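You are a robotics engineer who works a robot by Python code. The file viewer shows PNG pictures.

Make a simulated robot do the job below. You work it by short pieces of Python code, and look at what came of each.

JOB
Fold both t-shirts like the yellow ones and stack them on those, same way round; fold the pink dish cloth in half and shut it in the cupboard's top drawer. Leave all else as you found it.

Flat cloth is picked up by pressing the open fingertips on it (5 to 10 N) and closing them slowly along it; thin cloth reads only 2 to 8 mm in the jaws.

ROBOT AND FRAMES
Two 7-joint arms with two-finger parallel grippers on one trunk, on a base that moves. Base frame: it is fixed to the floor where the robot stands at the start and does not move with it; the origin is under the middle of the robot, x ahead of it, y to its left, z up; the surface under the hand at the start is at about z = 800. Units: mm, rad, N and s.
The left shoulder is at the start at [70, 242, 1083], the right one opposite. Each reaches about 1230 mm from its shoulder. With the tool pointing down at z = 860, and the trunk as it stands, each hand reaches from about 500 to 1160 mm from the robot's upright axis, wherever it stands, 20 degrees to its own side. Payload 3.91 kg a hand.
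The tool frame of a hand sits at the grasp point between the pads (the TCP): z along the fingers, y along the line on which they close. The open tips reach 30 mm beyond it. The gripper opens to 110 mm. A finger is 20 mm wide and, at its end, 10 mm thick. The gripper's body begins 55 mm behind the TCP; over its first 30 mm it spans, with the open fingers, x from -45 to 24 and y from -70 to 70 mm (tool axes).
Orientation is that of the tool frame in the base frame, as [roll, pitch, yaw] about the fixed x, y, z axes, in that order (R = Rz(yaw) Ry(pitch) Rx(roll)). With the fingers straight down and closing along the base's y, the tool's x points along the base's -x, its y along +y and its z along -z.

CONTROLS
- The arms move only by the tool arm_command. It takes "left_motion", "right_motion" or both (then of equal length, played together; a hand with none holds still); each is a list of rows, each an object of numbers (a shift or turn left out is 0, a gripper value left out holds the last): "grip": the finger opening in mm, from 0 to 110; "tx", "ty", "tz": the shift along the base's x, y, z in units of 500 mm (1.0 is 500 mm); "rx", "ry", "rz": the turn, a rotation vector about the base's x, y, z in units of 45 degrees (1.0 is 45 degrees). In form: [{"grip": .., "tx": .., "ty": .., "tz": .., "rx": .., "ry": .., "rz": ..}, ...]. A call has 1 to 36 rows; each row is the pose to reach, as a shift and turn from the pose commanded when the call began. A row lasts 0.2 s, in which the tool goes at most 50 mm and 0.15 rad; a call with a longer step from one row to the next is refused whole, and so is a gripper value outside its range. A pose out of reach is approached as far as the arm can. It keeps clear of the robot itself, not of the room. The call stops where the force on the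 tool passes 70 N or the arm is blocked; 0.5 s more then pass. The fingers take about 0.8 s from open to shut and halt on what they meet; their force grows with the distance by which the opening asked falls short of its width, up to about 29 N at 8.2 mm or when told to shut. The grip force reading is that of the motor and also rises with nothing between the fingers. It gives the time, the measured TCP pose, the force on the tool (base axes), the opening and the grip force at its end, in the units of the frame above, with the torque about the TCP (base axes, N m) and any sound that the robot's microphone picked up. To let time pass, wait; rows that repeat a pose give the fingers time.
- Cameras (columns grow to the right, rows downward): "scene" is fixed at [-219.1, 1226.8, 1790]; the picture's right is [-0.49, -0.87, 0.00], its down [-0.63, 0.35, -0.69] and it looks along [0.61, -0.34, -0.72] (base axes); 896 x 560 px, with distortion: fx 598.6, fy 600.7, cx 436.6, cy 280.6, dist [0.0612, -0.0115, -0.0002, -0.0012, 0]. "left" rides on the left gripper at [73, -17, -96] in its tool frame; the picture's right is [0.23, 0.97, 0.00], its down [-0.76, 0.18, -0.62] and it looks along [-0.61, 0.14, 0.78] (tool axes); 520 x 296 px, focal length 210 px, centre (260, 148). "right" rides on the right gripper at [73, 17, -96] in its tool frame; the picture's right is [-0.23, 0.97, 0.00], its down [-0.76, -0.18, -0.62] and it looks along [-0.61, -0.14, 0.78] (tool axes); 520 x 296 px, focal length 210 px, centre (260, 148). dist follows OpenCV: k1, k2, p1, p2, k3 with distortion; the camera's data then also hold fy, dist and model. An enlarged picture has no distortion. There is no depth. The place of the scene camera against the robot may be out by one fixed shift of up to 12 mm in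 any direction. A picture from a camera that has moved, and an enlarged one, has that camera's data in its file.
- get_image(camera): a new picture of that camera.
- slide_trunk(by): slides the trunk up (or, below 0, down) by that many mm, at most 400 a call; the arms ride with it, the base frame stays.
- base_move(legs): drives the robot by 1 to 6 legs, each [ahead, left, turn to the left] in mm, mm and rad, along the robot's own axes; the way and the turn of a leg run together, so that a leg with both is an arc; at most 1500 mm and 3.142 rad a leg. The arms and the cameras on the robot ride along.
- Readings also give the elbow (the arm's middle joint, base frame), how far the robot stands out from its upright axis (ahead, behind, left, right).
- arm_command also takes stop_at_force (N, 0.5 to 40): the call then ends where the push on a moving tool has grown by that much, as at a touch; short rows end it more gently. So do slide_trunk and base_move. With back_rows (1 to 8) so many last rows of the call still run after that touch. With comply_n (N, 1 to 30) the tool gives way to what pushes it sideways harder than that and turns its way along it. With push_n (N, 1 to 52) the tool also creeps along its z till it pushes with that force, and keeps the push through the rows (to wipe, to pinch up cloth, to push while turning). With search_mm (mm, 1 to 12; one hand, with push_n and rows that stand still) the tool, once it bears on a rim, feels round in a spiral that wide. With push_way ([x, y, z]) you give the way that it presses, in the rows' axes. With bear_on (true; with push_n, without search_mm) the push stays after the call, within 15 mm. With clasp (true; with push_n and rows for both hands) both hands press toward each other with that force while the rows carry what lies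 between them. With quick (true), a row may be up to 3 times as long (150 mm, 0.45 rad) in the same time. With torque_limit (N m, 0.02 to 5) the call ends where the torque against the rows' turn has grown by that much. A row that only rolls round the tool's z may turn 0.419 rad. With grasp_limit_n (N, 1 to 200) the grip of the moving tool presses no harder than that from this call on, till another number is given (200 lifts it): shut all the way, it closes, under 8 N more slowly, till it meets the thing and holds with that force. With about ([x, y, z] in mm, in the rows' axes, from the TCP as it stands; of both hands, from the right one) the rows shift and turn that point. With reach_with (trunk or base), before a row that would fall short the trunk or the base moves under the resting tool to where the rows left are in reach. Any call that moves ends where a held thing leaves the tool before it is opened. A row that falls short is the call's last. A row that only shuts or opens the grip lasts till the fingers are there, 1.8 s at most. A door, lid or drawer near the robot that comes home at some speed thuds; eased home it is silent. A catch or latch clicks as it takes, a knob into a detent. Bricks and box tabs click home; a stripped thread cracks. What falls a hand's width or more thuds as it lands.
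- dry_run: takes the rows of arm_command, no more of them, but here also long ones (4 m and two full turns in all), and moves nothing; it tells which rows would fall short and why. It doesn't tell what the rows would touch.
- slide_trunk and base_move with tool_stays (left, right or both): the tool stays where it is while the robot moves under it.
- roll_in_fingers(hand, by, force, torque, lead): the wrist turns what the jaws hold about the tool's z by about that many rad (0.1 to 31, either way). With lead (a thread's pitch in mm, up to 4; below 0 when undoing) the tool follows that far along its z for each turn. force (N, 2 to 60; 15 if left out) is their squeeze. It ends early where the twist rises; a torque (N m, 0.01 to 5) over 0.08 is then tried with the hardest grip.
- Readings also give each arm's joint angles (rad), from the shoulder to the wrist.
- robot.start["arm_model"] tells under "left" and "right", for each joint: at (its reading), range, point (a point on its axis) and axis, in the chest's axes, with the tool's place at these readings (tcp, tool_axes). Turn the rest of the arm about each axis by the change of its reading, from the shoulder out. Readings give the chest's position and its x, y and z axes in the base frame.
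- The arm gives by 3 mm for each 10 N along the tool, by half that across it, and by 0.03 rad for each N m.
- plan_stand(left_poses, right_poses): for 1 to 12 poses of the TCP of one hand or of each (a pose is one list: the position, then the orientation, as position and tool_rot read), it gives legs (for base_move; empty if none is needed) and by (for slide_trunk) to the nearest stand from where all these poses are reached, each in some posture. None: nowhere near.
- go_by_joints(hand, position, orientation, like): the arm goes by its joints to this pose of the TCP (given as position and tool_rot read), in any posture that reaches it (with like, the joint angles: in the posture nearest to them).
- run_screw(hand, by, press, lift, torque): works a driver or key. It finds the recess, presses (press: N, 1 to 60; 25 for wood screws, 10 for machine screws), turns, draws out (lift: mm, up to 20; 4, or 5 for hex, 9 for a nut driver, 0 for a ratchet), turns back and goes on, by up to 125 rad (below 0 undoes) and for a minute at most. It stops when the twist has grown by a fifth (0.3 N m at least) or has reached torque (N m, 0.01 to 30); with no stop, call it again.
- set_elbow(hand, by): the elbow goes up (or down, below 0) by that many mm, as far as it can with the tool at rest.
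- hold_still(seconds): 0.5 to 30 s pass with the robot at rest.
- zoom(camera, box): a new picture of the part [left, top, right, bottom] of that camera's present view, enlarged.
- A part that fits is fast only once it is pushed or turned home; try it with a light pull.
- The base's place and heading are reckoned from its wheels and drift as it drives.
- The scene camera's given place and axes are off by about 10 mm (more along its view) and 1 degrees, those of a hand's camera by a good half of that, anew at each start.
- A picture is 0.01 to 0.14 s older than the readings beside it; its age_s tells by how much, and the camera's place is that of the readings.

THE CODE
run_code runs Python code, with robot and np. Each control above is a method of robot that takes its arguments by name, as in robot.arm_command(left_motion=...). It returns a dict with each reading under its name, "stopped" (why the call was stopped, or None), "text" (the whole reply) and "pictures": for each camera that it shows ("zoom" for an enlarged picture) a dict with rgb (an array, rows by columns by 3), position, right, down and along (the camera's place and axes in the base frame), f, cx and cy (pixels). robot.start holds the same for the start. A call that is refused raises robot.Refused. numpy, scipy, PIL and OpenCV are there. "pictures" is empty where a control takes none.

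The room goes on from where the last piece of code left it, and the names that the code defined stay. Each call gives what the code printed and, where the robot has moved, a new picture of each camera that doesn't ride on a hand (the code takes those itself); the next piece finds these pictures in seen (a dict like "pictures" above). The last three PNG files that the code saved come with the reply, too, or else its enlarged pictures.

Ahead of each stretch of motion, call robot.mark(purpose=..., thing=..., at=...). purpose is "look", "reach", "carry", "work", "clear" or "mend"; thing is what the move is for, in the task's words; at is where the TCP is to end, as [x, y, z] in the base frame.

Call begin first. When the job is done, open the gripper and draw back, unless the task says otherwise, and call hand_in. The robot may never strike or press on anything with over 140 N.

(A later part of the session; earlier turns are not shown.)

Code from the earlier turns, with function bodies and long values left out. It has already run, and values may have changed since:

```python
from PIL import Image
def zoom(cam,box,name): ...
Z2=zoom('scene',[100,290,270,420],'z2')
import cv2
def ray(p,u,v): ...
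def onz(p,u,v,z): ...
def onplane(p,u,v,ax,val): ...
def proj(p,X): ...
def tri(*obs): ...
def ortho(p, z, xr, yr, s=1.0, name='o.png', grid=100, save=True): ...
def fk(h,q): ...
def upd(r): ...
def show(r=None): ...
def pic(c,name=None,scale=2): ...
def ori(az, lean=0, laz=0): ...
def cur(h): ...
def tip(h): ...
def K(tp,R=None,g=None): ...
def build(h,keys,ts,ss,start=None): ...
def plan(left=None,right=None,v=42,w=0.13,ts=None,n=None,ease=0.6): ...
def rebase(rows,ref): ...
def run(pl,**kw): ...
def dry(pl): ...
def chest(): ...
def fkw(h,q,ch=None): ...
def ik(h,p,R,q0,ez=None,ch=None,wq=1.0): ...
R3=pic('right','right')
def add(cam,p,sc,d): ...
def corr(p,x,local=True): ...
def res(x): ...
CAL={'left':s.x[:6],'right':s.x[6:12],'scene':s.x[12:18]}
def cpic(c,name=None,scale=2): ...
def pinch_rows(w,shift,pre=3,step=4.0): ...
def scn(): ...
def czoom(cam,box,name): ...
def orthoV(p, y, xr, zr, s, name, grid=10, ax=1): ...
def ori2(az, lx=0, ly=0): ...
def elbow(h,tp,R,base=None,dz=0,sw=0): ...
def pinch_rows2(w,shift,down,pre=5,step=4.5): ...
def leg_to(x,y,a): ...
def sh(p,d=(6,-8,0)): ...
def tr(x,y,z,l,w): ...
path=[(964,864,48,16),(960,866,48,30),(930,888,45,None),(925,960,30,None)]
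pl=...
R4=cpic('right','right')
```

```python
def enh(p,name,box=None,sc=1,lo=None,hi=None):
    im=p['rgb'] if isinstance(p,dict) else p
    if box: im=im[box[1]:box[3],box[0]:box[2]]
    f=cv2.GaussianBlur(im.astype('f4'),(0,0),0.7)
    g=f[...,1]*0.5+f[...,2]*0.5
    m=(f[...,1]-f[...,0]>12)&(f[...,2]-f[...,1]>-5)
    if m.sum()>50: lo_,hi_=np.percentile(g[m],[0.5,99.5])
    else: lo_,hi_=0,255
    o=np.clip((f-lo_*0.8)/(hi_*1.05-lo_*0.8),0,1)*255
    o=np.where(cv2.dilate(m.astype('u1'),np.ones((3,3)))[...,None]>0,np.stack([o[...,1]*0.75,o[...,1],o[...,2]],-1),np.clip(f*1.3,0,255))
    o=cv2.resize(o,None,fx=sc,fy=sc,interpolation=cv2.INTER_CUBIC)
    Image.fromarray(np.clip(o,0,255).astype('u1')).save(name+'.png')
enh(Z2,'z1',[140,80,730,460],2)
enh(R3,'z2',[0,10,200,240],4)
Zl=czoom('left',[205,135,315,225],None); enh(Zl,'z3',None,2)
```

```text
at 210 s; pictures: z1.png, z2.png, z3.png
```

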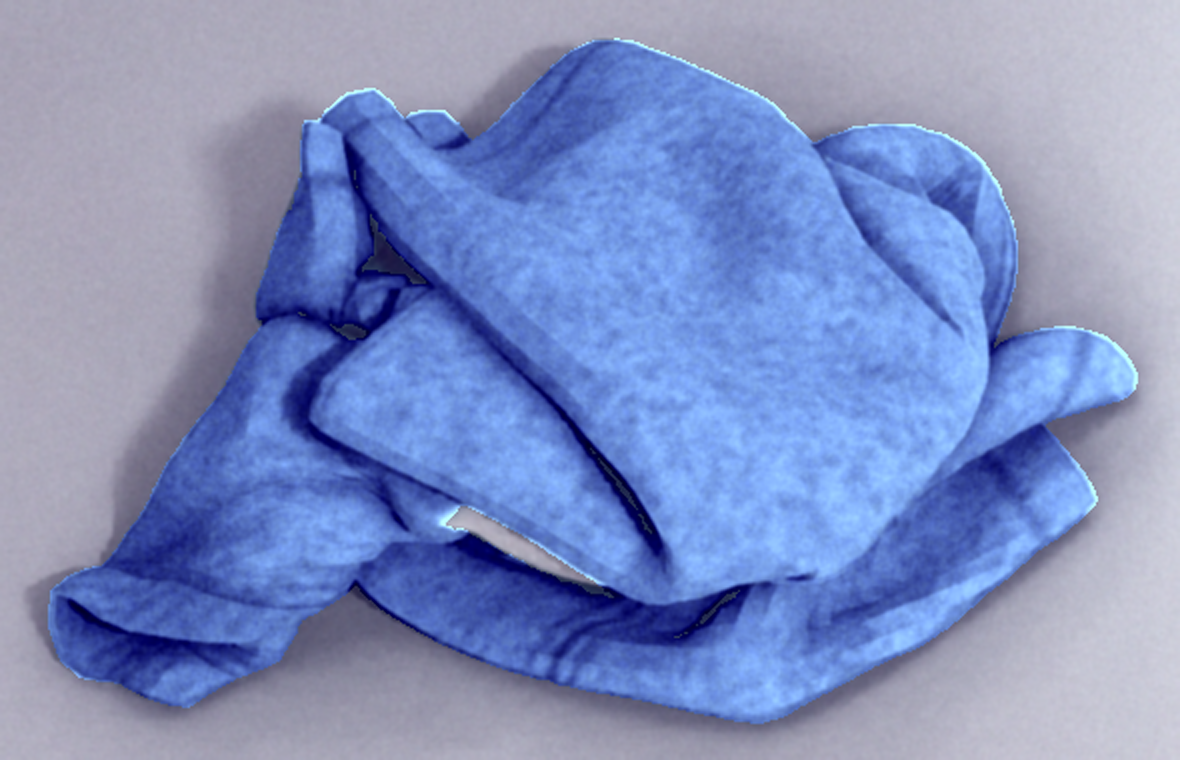

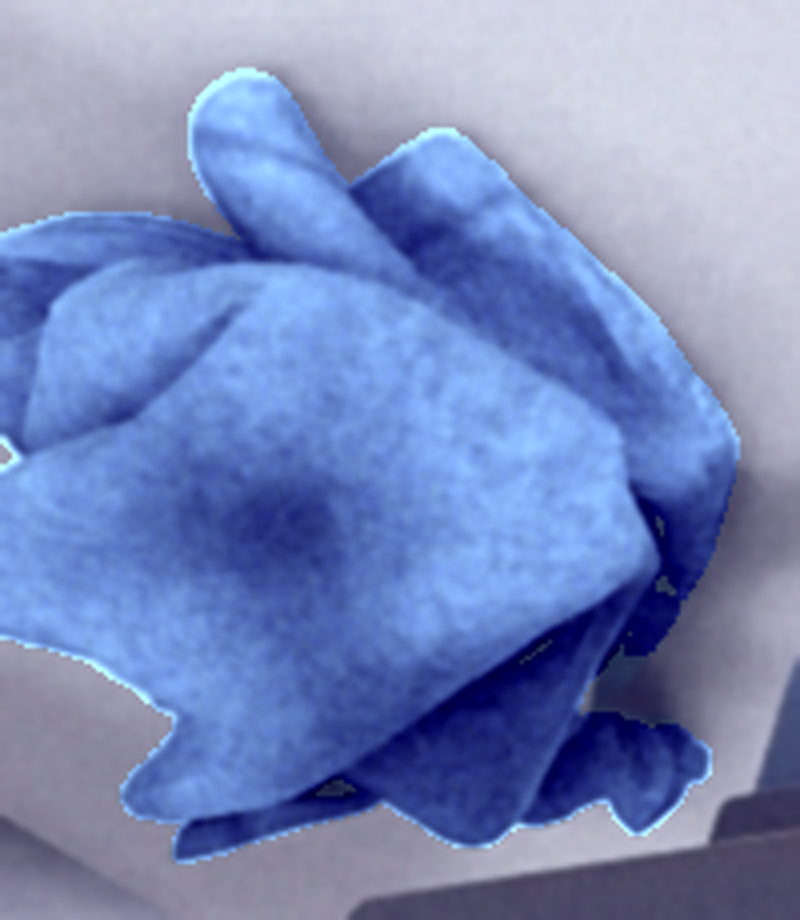

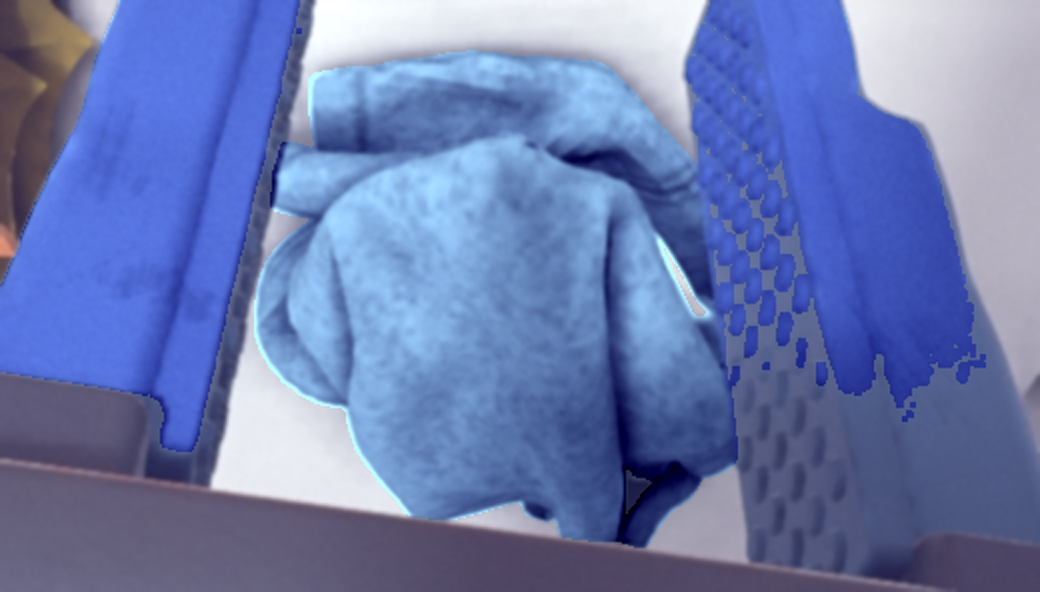

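```python
Z2c=sh(corr(Z2,CAL['scene']));R3c=sh(corr(R3,CAL['right']))
print('A tip',tri((Z2c,687,330),(Zl,312/2,75/2),(R4,599/2,21/2)))
print('B stitch top',tri((Z2c,140+1072/2,80+370/2),(R3c,250/4,10+155/4)))
print('B end',tri((Z2c,140+1115/2,80+355/2),(R3c,245/4,10+75/4),(Zl,272/2,175/2)))
print('B root',tri((Z2c,140+985/2,80+400/2),(R3c,340/4,10+255/4),(Zl,335/2,175/2)))
print('A seam',onz(Z2c,140+560/2,80+670/2,808),'collar',onz(Z2c,140+150/2,80+620/2,830))
print('heap top',tri((Z2c,140+670/2,80+560/2),(R3c,655/4,10+560/4)))
ortho(Z2c,815,(520,800),(1160,1480),3,'o1.png',grid=20)
```

```text
A tip (array([ 579. , 1228.4,  805.9]), [1.5, 1.9, 1.3])
B stitch top (array([ 630.1, 1222.6,  791.2]), [0.4, 0.4])
B end (array([ 492. , 1219.1,  946.4]), [3.8, 2.4, 6.1])
B root (array([ 592.1, 1240.6,  833.8]), [2.2, 1.1, 2.1])
A seam [ 585.2 1346.1  808. ] collar [ 622.3 1420.   830. ]
heap top (array([ 563.3, 1313.3,  849.6]), [3.5, 3.5])
at 210 s; pictures: o1.png
```

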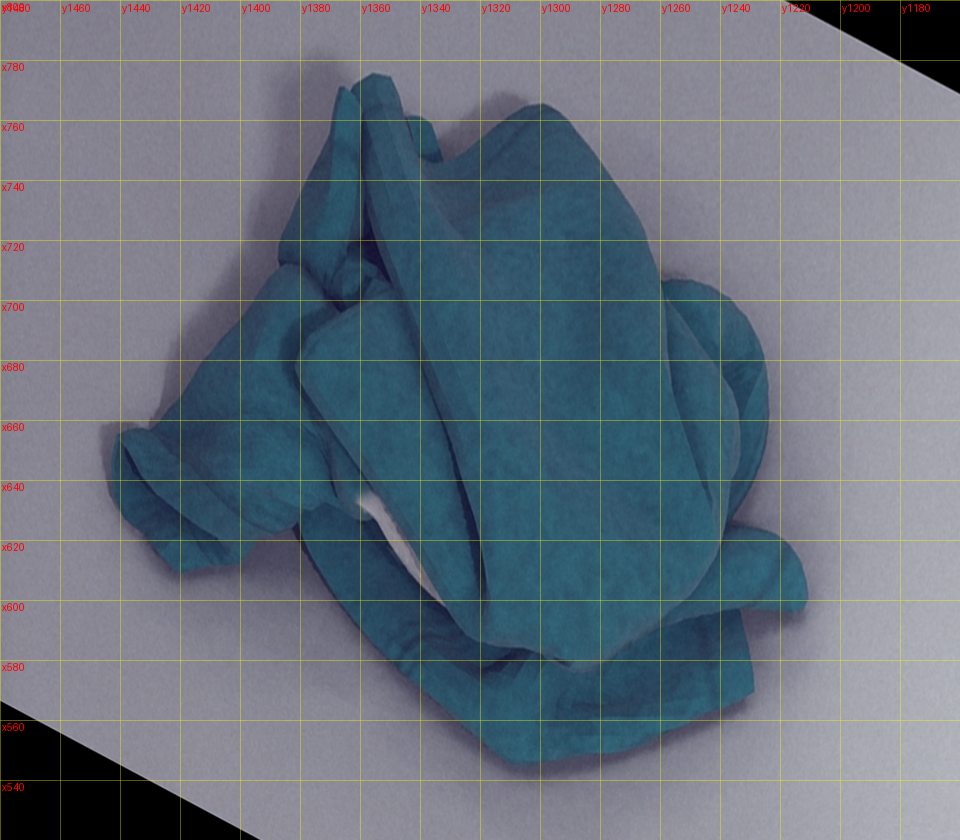

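```python
robot.mark(purpose='reach',thing='teal t-shirt, sleeve cuff',at=[608,1222,880])
run(plan(right=[K([612,1235,930],ori2(92,0,-5),36),K([608,1222,858],ori2(90,0,-8))],left=[K([405,1240,950],ori2(0,8,0)),K([415,1235,900],ori2(0,15,0))],v=35)); show()
L4=cpic('left',None);R4=cpic('right','right')
Zl=czoom('left',[160,90,340,215],None); enh(Zl,'z3',None,2)
```

```text
>> ["left joints allow a turn about the tool's z of: [2.967, -2.967]", "right joints allow a turn about the tool's z of: [2.967, -3.142]"]
left [ 406.9 1234.3  929.3] [3.14, 0.26, 3.14] F [ 0.7  0.4 -0.4] g 40.4 0.1 elb [-149.0, 1211.0, 1096.0] q [1.37, 0.57, -1.41, 1.65, 1.39, -1.37, 0.05]
right [ 607.5 1225.3  887.7] [3.14, -0.14, -1.57] F [0.3 0.2 0.3] g 36.8 0.0 elb [636.0, 776.0, 1271.0] q [1.78, 0.34, -2.18, 1.19, 2.0, -1.3, 0.14]
t 211.5 stopped None base [-4.4, 488.3, 1.016] chest [0.9, 501.3, 1183.2]
at 212 s; pictures: scene, right.png, z3.png
```

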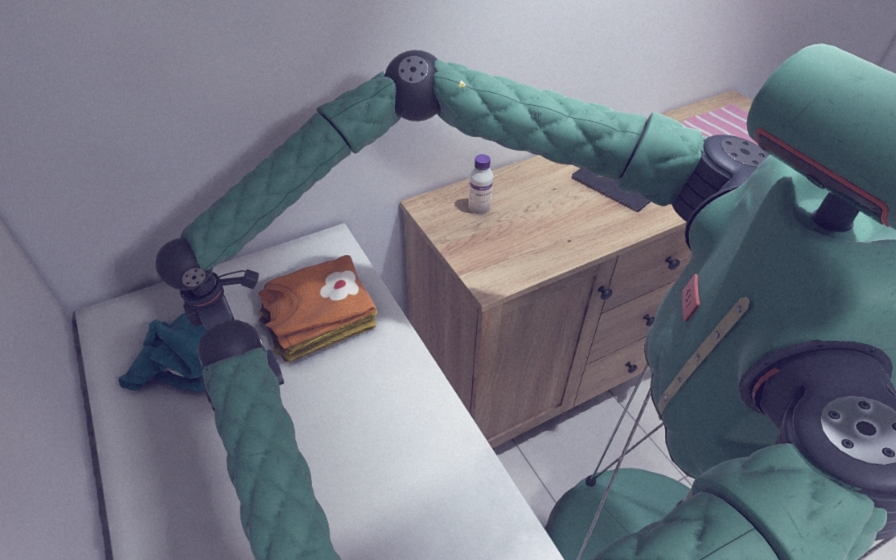

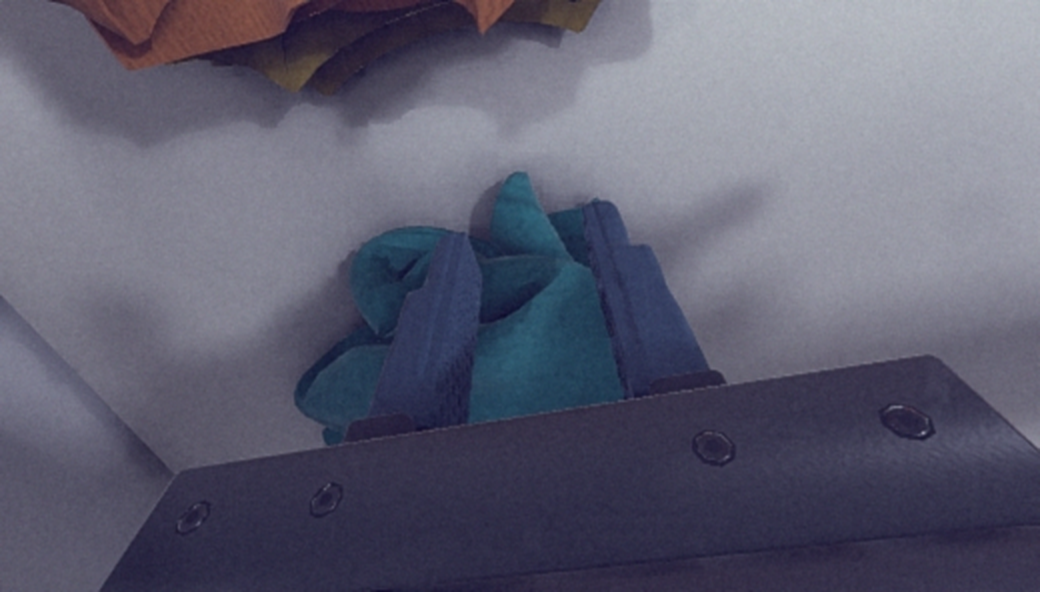

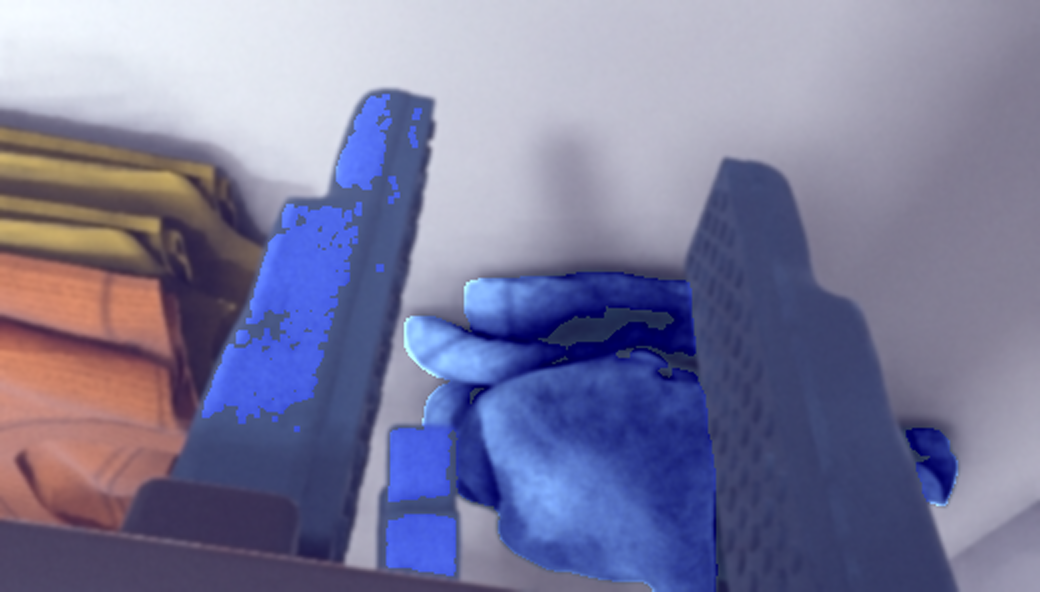

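```python
Bt,e=tri((R4,517/2,172/2),(Zl,406/2,325/2));print(Bt,e)
print('A tip',tri((R4,597/2,198/2),(Zl,466/2,283/2)))
print(tri((R4,515/2,215/2),(Zl,440/2,365/2)))
```

```text
[ 609.8 1209.2  809.4] [0.4, 0.4]
A tip (array([ 578.2, 1227.2,  809.7]), [1.0, 1.0])
(array([ 613.7, 1223.5,  821. ]), [0.6, 0.6])
at 212 s; pictures: none, as the robot has not moved
```

```python
robot.mark(purpose='reach',thing='teal t-shirt, sleeve cuff',at=[612,1221,835])
run(plan(right=[K([612,1221,825],ori2(90,0,0),34),K([612,1221,805.5]),K([612,1221,805.5],None,0),K([612,1221,805.5],None,0)],ts=[0,2,4,10,12],n=12,ease=0)); show()
robot.mark(purpose='work',thing='teal t-shirt, spread it out',at=[640,1230,930])
run(plan(right=[K([618,1218,850]),K([640,1225,900])],v=25)); show()
L4=cpic('left',None);R4=cpic('right','right')
Zl=czoom('left',[160,100,340,225],None); enh(Zl,'z3',None,2)
```

```text
>> ["right joints allow a turn about the tool's z of: [2.967, -3.142]"]
left [ 407.2 1234.4  929.1] [-3.14, 0.26, 3.14] F [ 0.2  0.6 -0.4] g 40.4 0.1 elb [-149.0, 1211.0, 1096.0] q [1.37, 0.57, -1.41, 1.65, 1.38, -1.37, 0.05]
right [ 612.7 1221.3  835.9] [-3.14, -0.0, -1.57] F [0.1 0.2 0.3] g 3.0 29.6 elb [655.0, 760.0, 1248.0] q [1.74, 0.39, -2.18, 1.26, 1.91, -1.1, 0.19]
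t 215.8 stopped None base [-4.4, 488.3, 1.016] chest [1.1, 501.3, 1184.5]
>> ["right joints allow a turn about the tool's z of: [2.967, -3.142]"]
left [ 407.3 1234.3  929.1] [-3.14, 0.26, 3.14] F [ 0.   0.4 -0.2] g 40.4 0.1 elb [-149.0, 1211.0, 1095.0] q [1.37, 0.57, -1.41, 1.65, 1.39, -1.37, 0.05]
right [ 640.1 1224.8  929.8] [-3.14, -0.0, -1.57] F [0.4 0.3 0. ] g 3.0 29.5 elb [660.0, 741.0, 1293.0] q [1.83, 0.42, -2.15, 1.24, 1.96, -1.21, 0.13]
t 217.2 stopped None base [-4.4, 488.3, 1.016] chest [1.1, 501.2, 1182.9]
at 218 s; pictures: scene, right.png, z3.png
```

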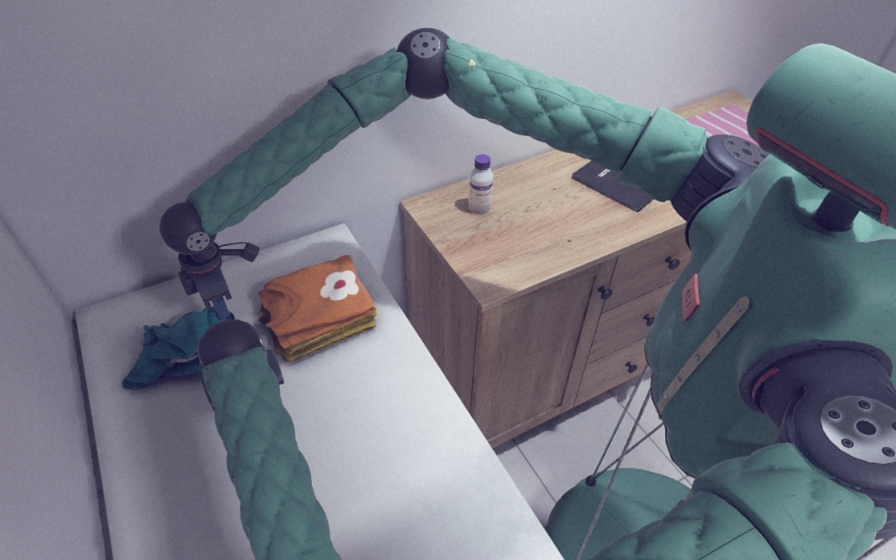

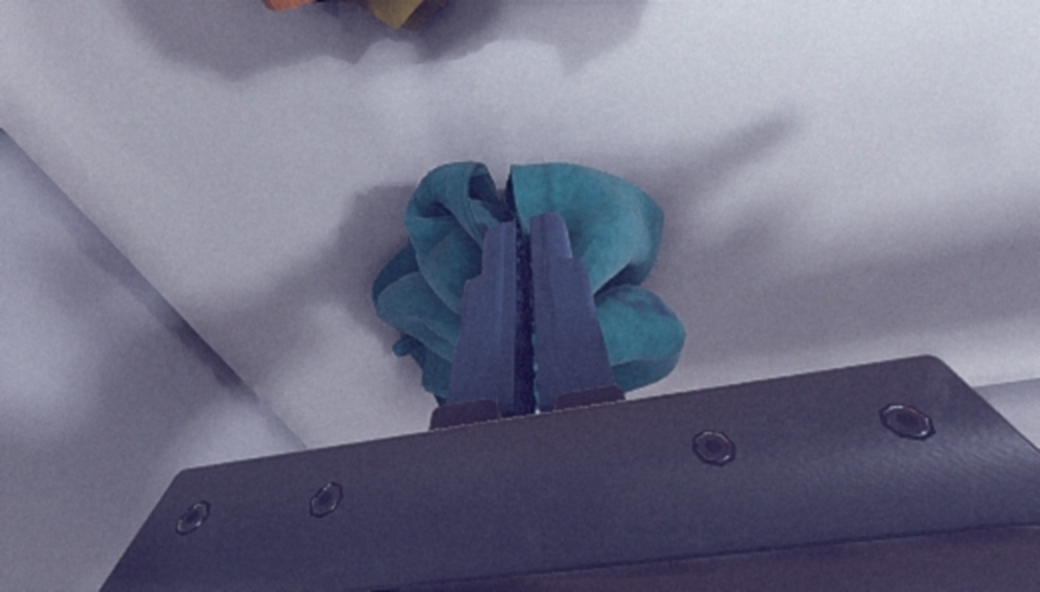

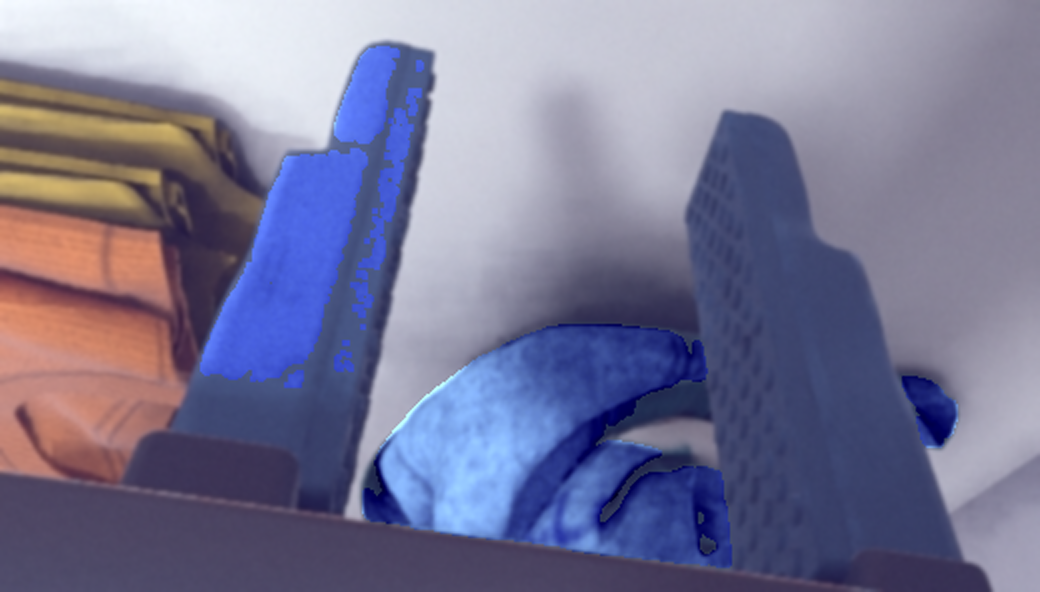

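```python
robot.mark(purpose='work',thing='teal t-shirt, lift by one sleeve',at=[400,1190,1410])
pl=plan(right=[K([635,1265,1060],ori(90,10,80)),K([560,1285,1260],ori(90,28,80)),K([400,1210,1390],ori(90,42,80))],
        left=[K([270,1260,950],ori(-5,25,-5),70),K([130,1300,1000],ori(-15,45,-15)),K([90,1310,1020],ori(-20,58,-20))],v=40)
dry(pl);run(pl); show()
robot.hold_still(seconds=1.0)
L4=cpic('left','left');R4=cpic('right',None)
Zs=czoom('scene',[100,0,420,480],None); enh(Zs,'z3',None,2)
```

```text
dry 21 rows: every row is in reach
>> ["left joints allow a turn about the tool's z of: [2.094, -4.189]", "right joints allow a turn about the tool's z of: [2.618, -3.665]"]
left [  65.2 1318.1 1036.4] [3.14, 1.01, 2.79] F [ 0.4  0.5 -0.5] g 69.6 0.1 elb [-509.0, 1096.0, 1105.0] q [1.06, 1.26, -1.02, 1.83, 2.26, -1.03, -1.05]
right [ 395.7 1190.9 1412.4] [-2.98, 0.72, -1.51] F [ 0.1  0.7 -0.2] g 3.0 28.9 elb [592.0, 603.0, 1551.0] q [2.42, 0.45, -1.96, 1.69, 1.77, -1.0, 0.68]
t 222.8 stopped None base [-4.4, 488.3, 1.016] chest [-4.1, 499.4, 1183.7]
at 226 s; pictures: scene, left.png, z3.png
```

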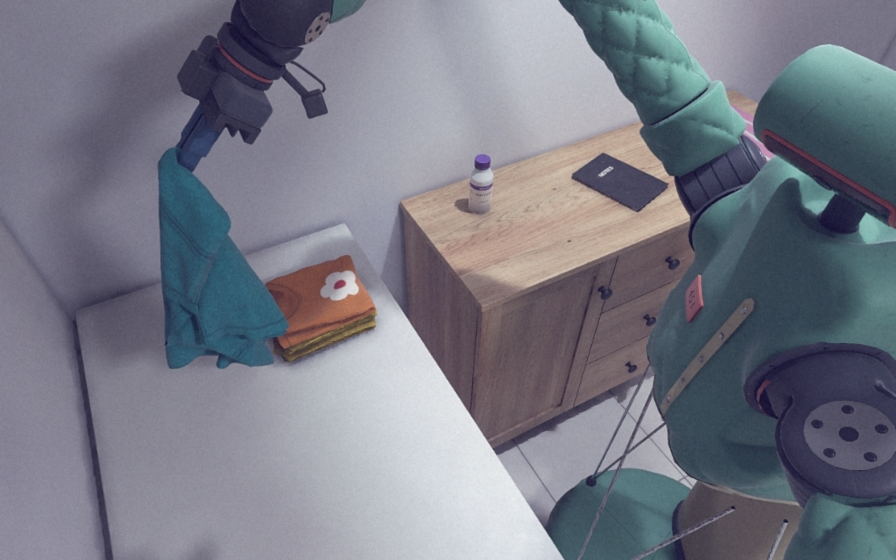

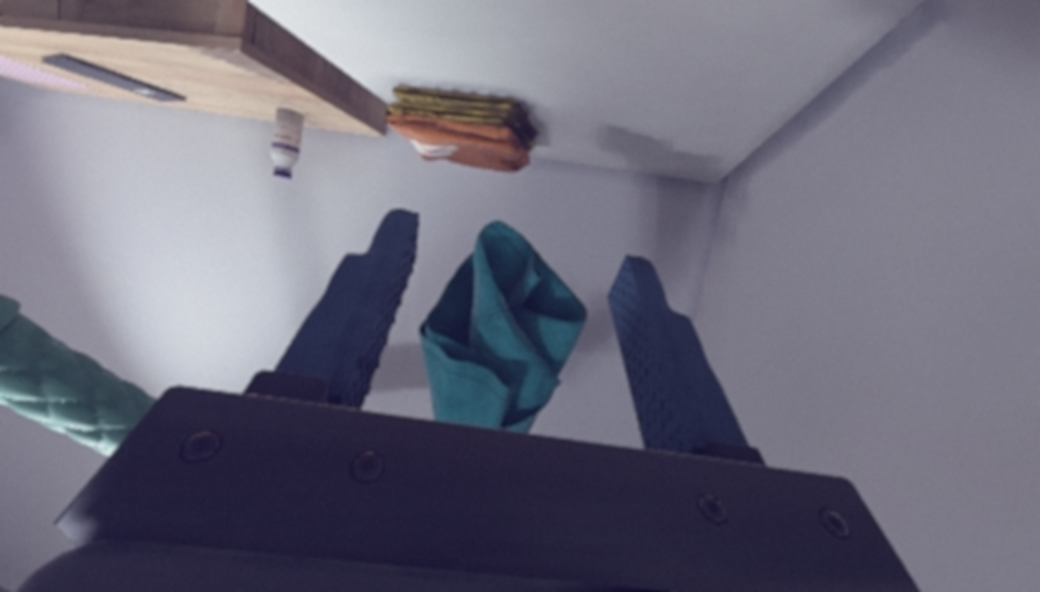

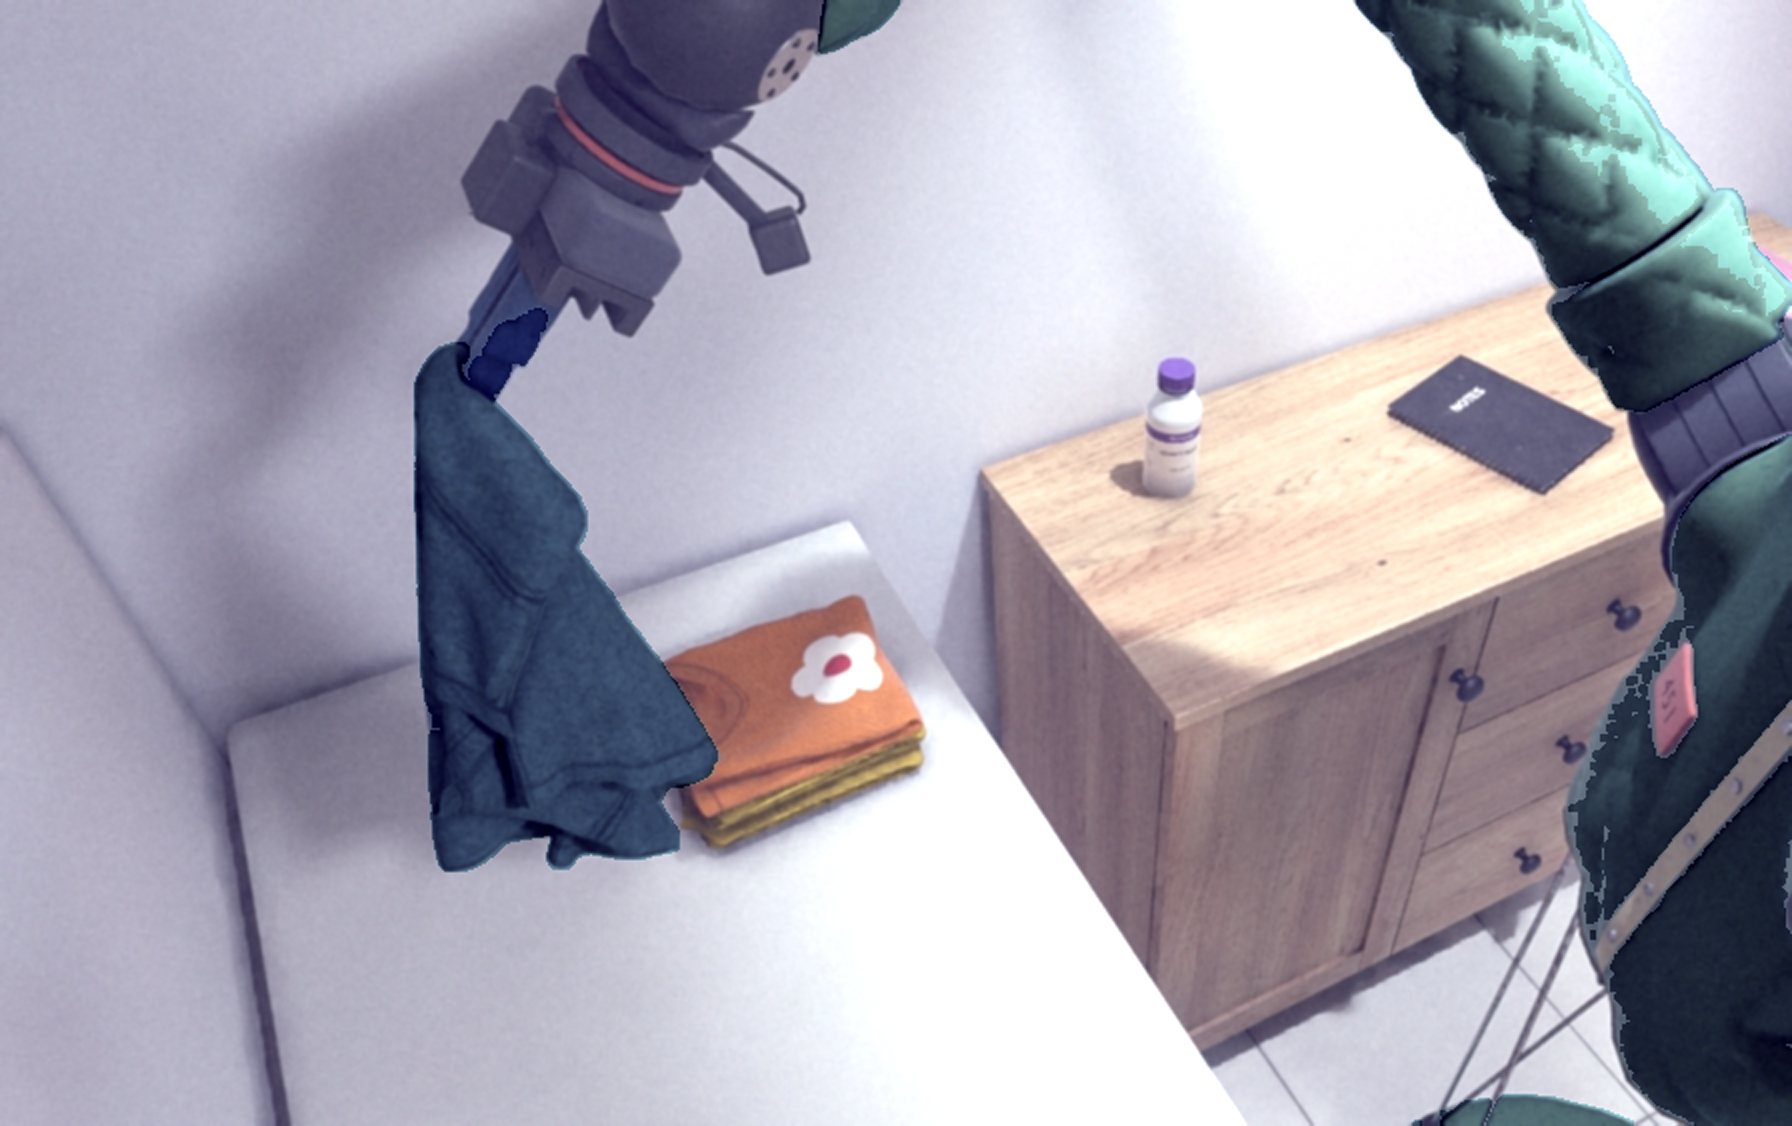

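```python
def enh2(p,name,sc=1,flip=False,box=None):
    im=p['rgb']
    if box: im=im[box[1]:box[3],box[0]:box[2]]
    f=cv2.GaussianBlur(im.astype('f4'),(0,0),0.7)
    m=(f[...,1]-f[...,0]>15)&(np.abs(f[...,2]-f[...,1])<30)
    hi=np.percentile(f[...,1][m],99) if m.sum()>50 else 200
    o=np.clip((f-12)/(hi*1.15-12),0,1)**0.9*255
    o=cv2.resize(o,None,fx=sc,fy=sc,interpolation=cv2.INTER_CUBIC)
    if flip: o=o[::-1,::-1]
    Image.fromarray(np.clip(o,0,255).astype('u1')).save(name+'.png')
Za=czoom('scene',[140,135,300,270],None); enh2(Za,'z1',1.5)
Zb=czoom('scene',[140,255,300,380],None); enh2(Zb,'z2',1.5)
Zl=czoom('left',[190,100,320,225],None); enh2(Zl,'z3',3)
```

```text
at 226 s; pictures: z1.png, z2.png, z3.png
```

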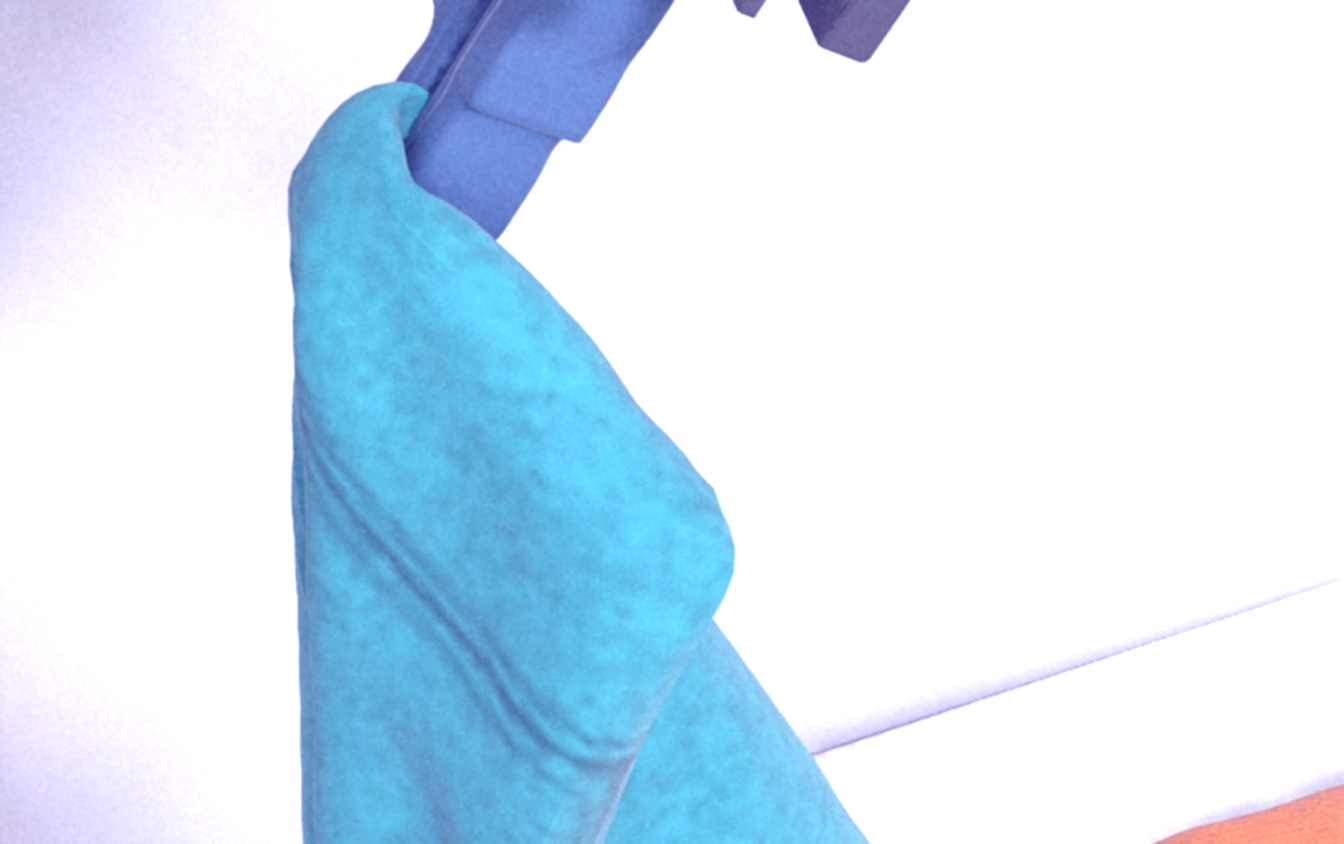

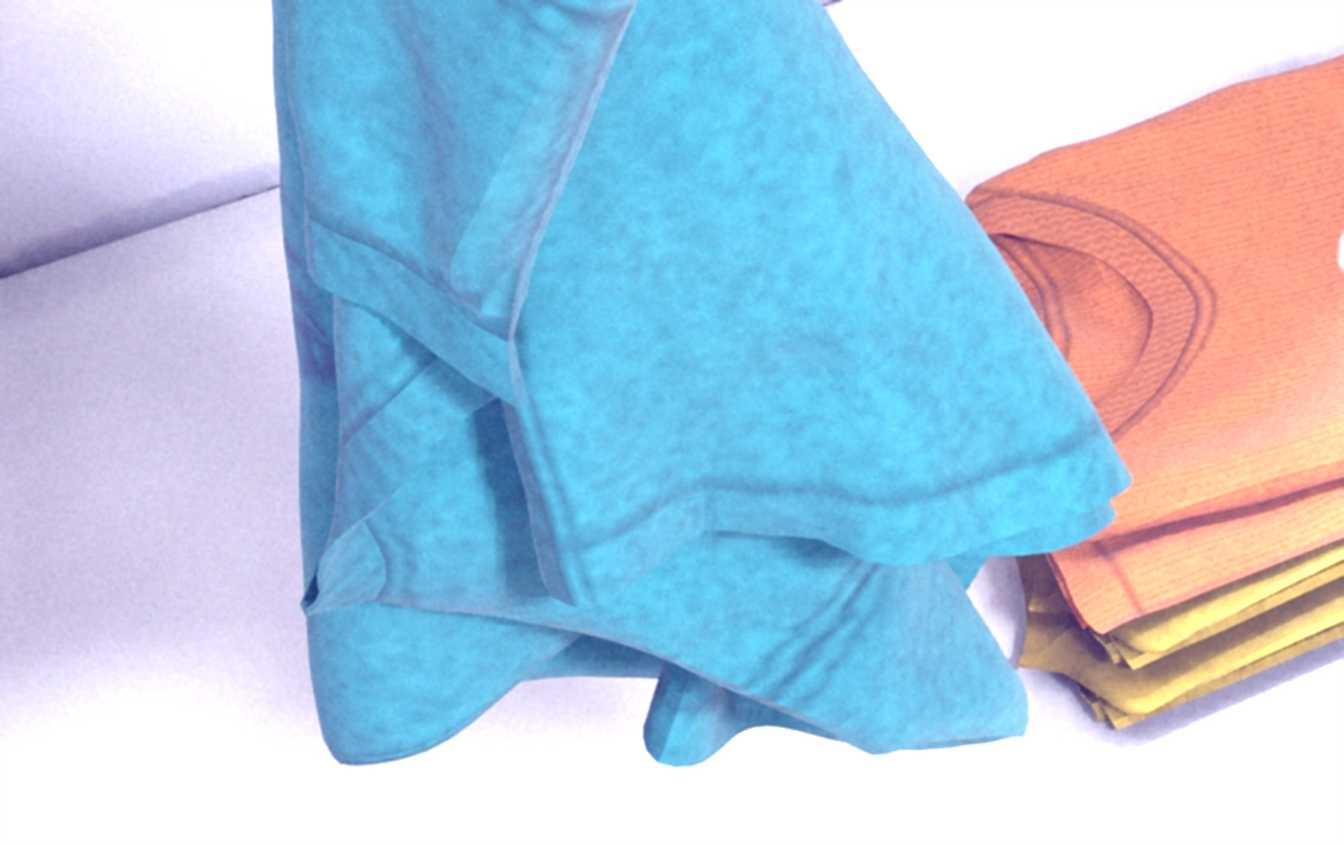

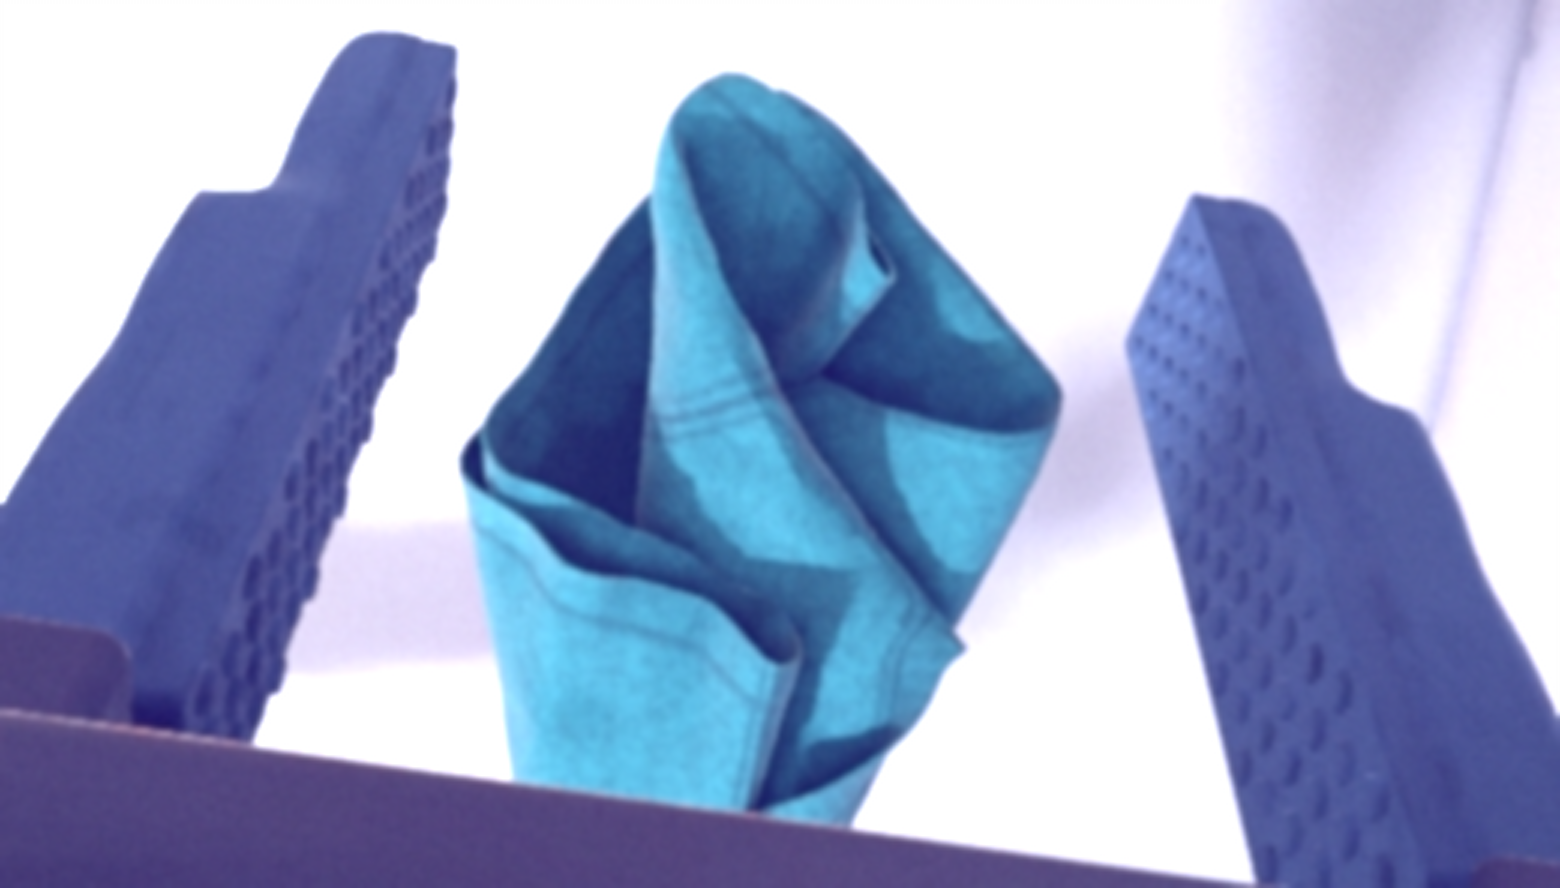

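```python
Zbs=sh(Zb)
sc=dict(col=(305,608),seam=(770,690),c1=(1025,733),c2=(875,752),c3=(675,765),c4=(345,762),hem1=(570,602),hem2=(1128,482))
lf=dict(col=(962,650),seam=(775,385),tip=(735,72),low=(892,275),far=(1060,395),hem1=(790,660),hem2=(465,460))
for k,b in lf.items():
    best=sorted([(tri((Zbs,a[0]/1.5,a[1]/1.5),(Zl,b[0]/3,b[1]/3)),n) for n,a in sc.items()],key=lambda t:t[0][1][0])[:2]
    print(k,best)
print(tip('right'))
```

```text
col [((array([ 339.6, 1310.5, 1136.1]), [0.1, 0.1]), 'c4'), ((array([ 373.1, 1308.3, 1145.7]), [0.6, 0.6]), 'col')]
seam [((array([ 367.7, 1236.1, 1080.1]), [3.0, 3.0]), 'seam'), ((array([ 353.8, 1249.5, 1080. ]), [7.0, 7.0]), 'c3')]
tip [((array([ 407.9, 1189.6,  988.4]), [7.3, 7.3]), 'c1'), ((array([ 407.5, 1207.3,  992.6]), [9.9, 9.9]), 'c2')]
low [((array([ 389.4, 1260.3, 1042.6]), [2.8, 2.8]), 'c3'), ((array([ 440.1, 1260.6, 1046.5]), [6.6, 6.6]), 'hem1')]
far [((array([ 400. , 1319. , 1069.1]), [0.0, 0.0]), 'c4'), ((array([ 443.1, 1317.2, 1073.5]), [0.5, 0.5]), 'col')]
hem1 [((array([ 344.2, 1262.8, 1152.1]), [0.9, 0.9]), 'hem1'), ((array([ 307.9, 1262.4, 1139.6]), [8.5, 8.5]), 'c3')]
hem2 [((array([ 351.2, 1152.5, 1120.3]), [1.2, 1.2]), 'hem2'), ((array([ 301.6, 1184.2, 1109.7]), [6.8, 6.8]), 'c1')]
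[ 399.3 1210.7 1390.2]
at 226 s; pictures: none, as the robot has not moved
```

```python
robot.mark(purpose='reach',thing='teal t-shirt, other sleeve',at=[385,1200,1010])
pl=plan(left=[K([200,1240,1005],ori(-8,68,-8),90),K([300,1203,1003],ori(0,75,0))],v=40)
dry(pl);run(pl); show()
L5=cpic('left','left')
Zl2=czoom('left',[170,60,350,215],None); enh2(Zl2,'z3',2)
Zb=czoom('scene',[140,255,320,400],None); enh2(Zb,'z2',1.5)
```

```text
dry 8 rows: every row is in reach
>> ["left joints allow a turn about the tool's z of: [5.934, -3.142]"]
left [ 271.  1203.5 1012. ] [-3.14, 1.31, -3.14] F [ 0.9  0.9 -0.3] g 89.6 0.0 elb [-415.0, 1149.0, 1071.0] q [1.14, 1.06, -1.3, 2.08, 1.4, -0.26, -0.07]
right [ 395.7 1191.4 1412.1] [-2.98, 0.72, -1.51] F [ 0.1  0.5 -0.2] g 3.0 28.8 elb [591.1, 604.0, 1552.0] q [2.42, 0.45, -1.96, 1.69, 1.77, -1.0, 0.69]
t 228.5 stopped None base [-4.5, 488.3, 1.016] chest [-2.5, 499.5, 1183.8]
at 228 s; pictures: scene, left.png, z3.png, z2.png
```

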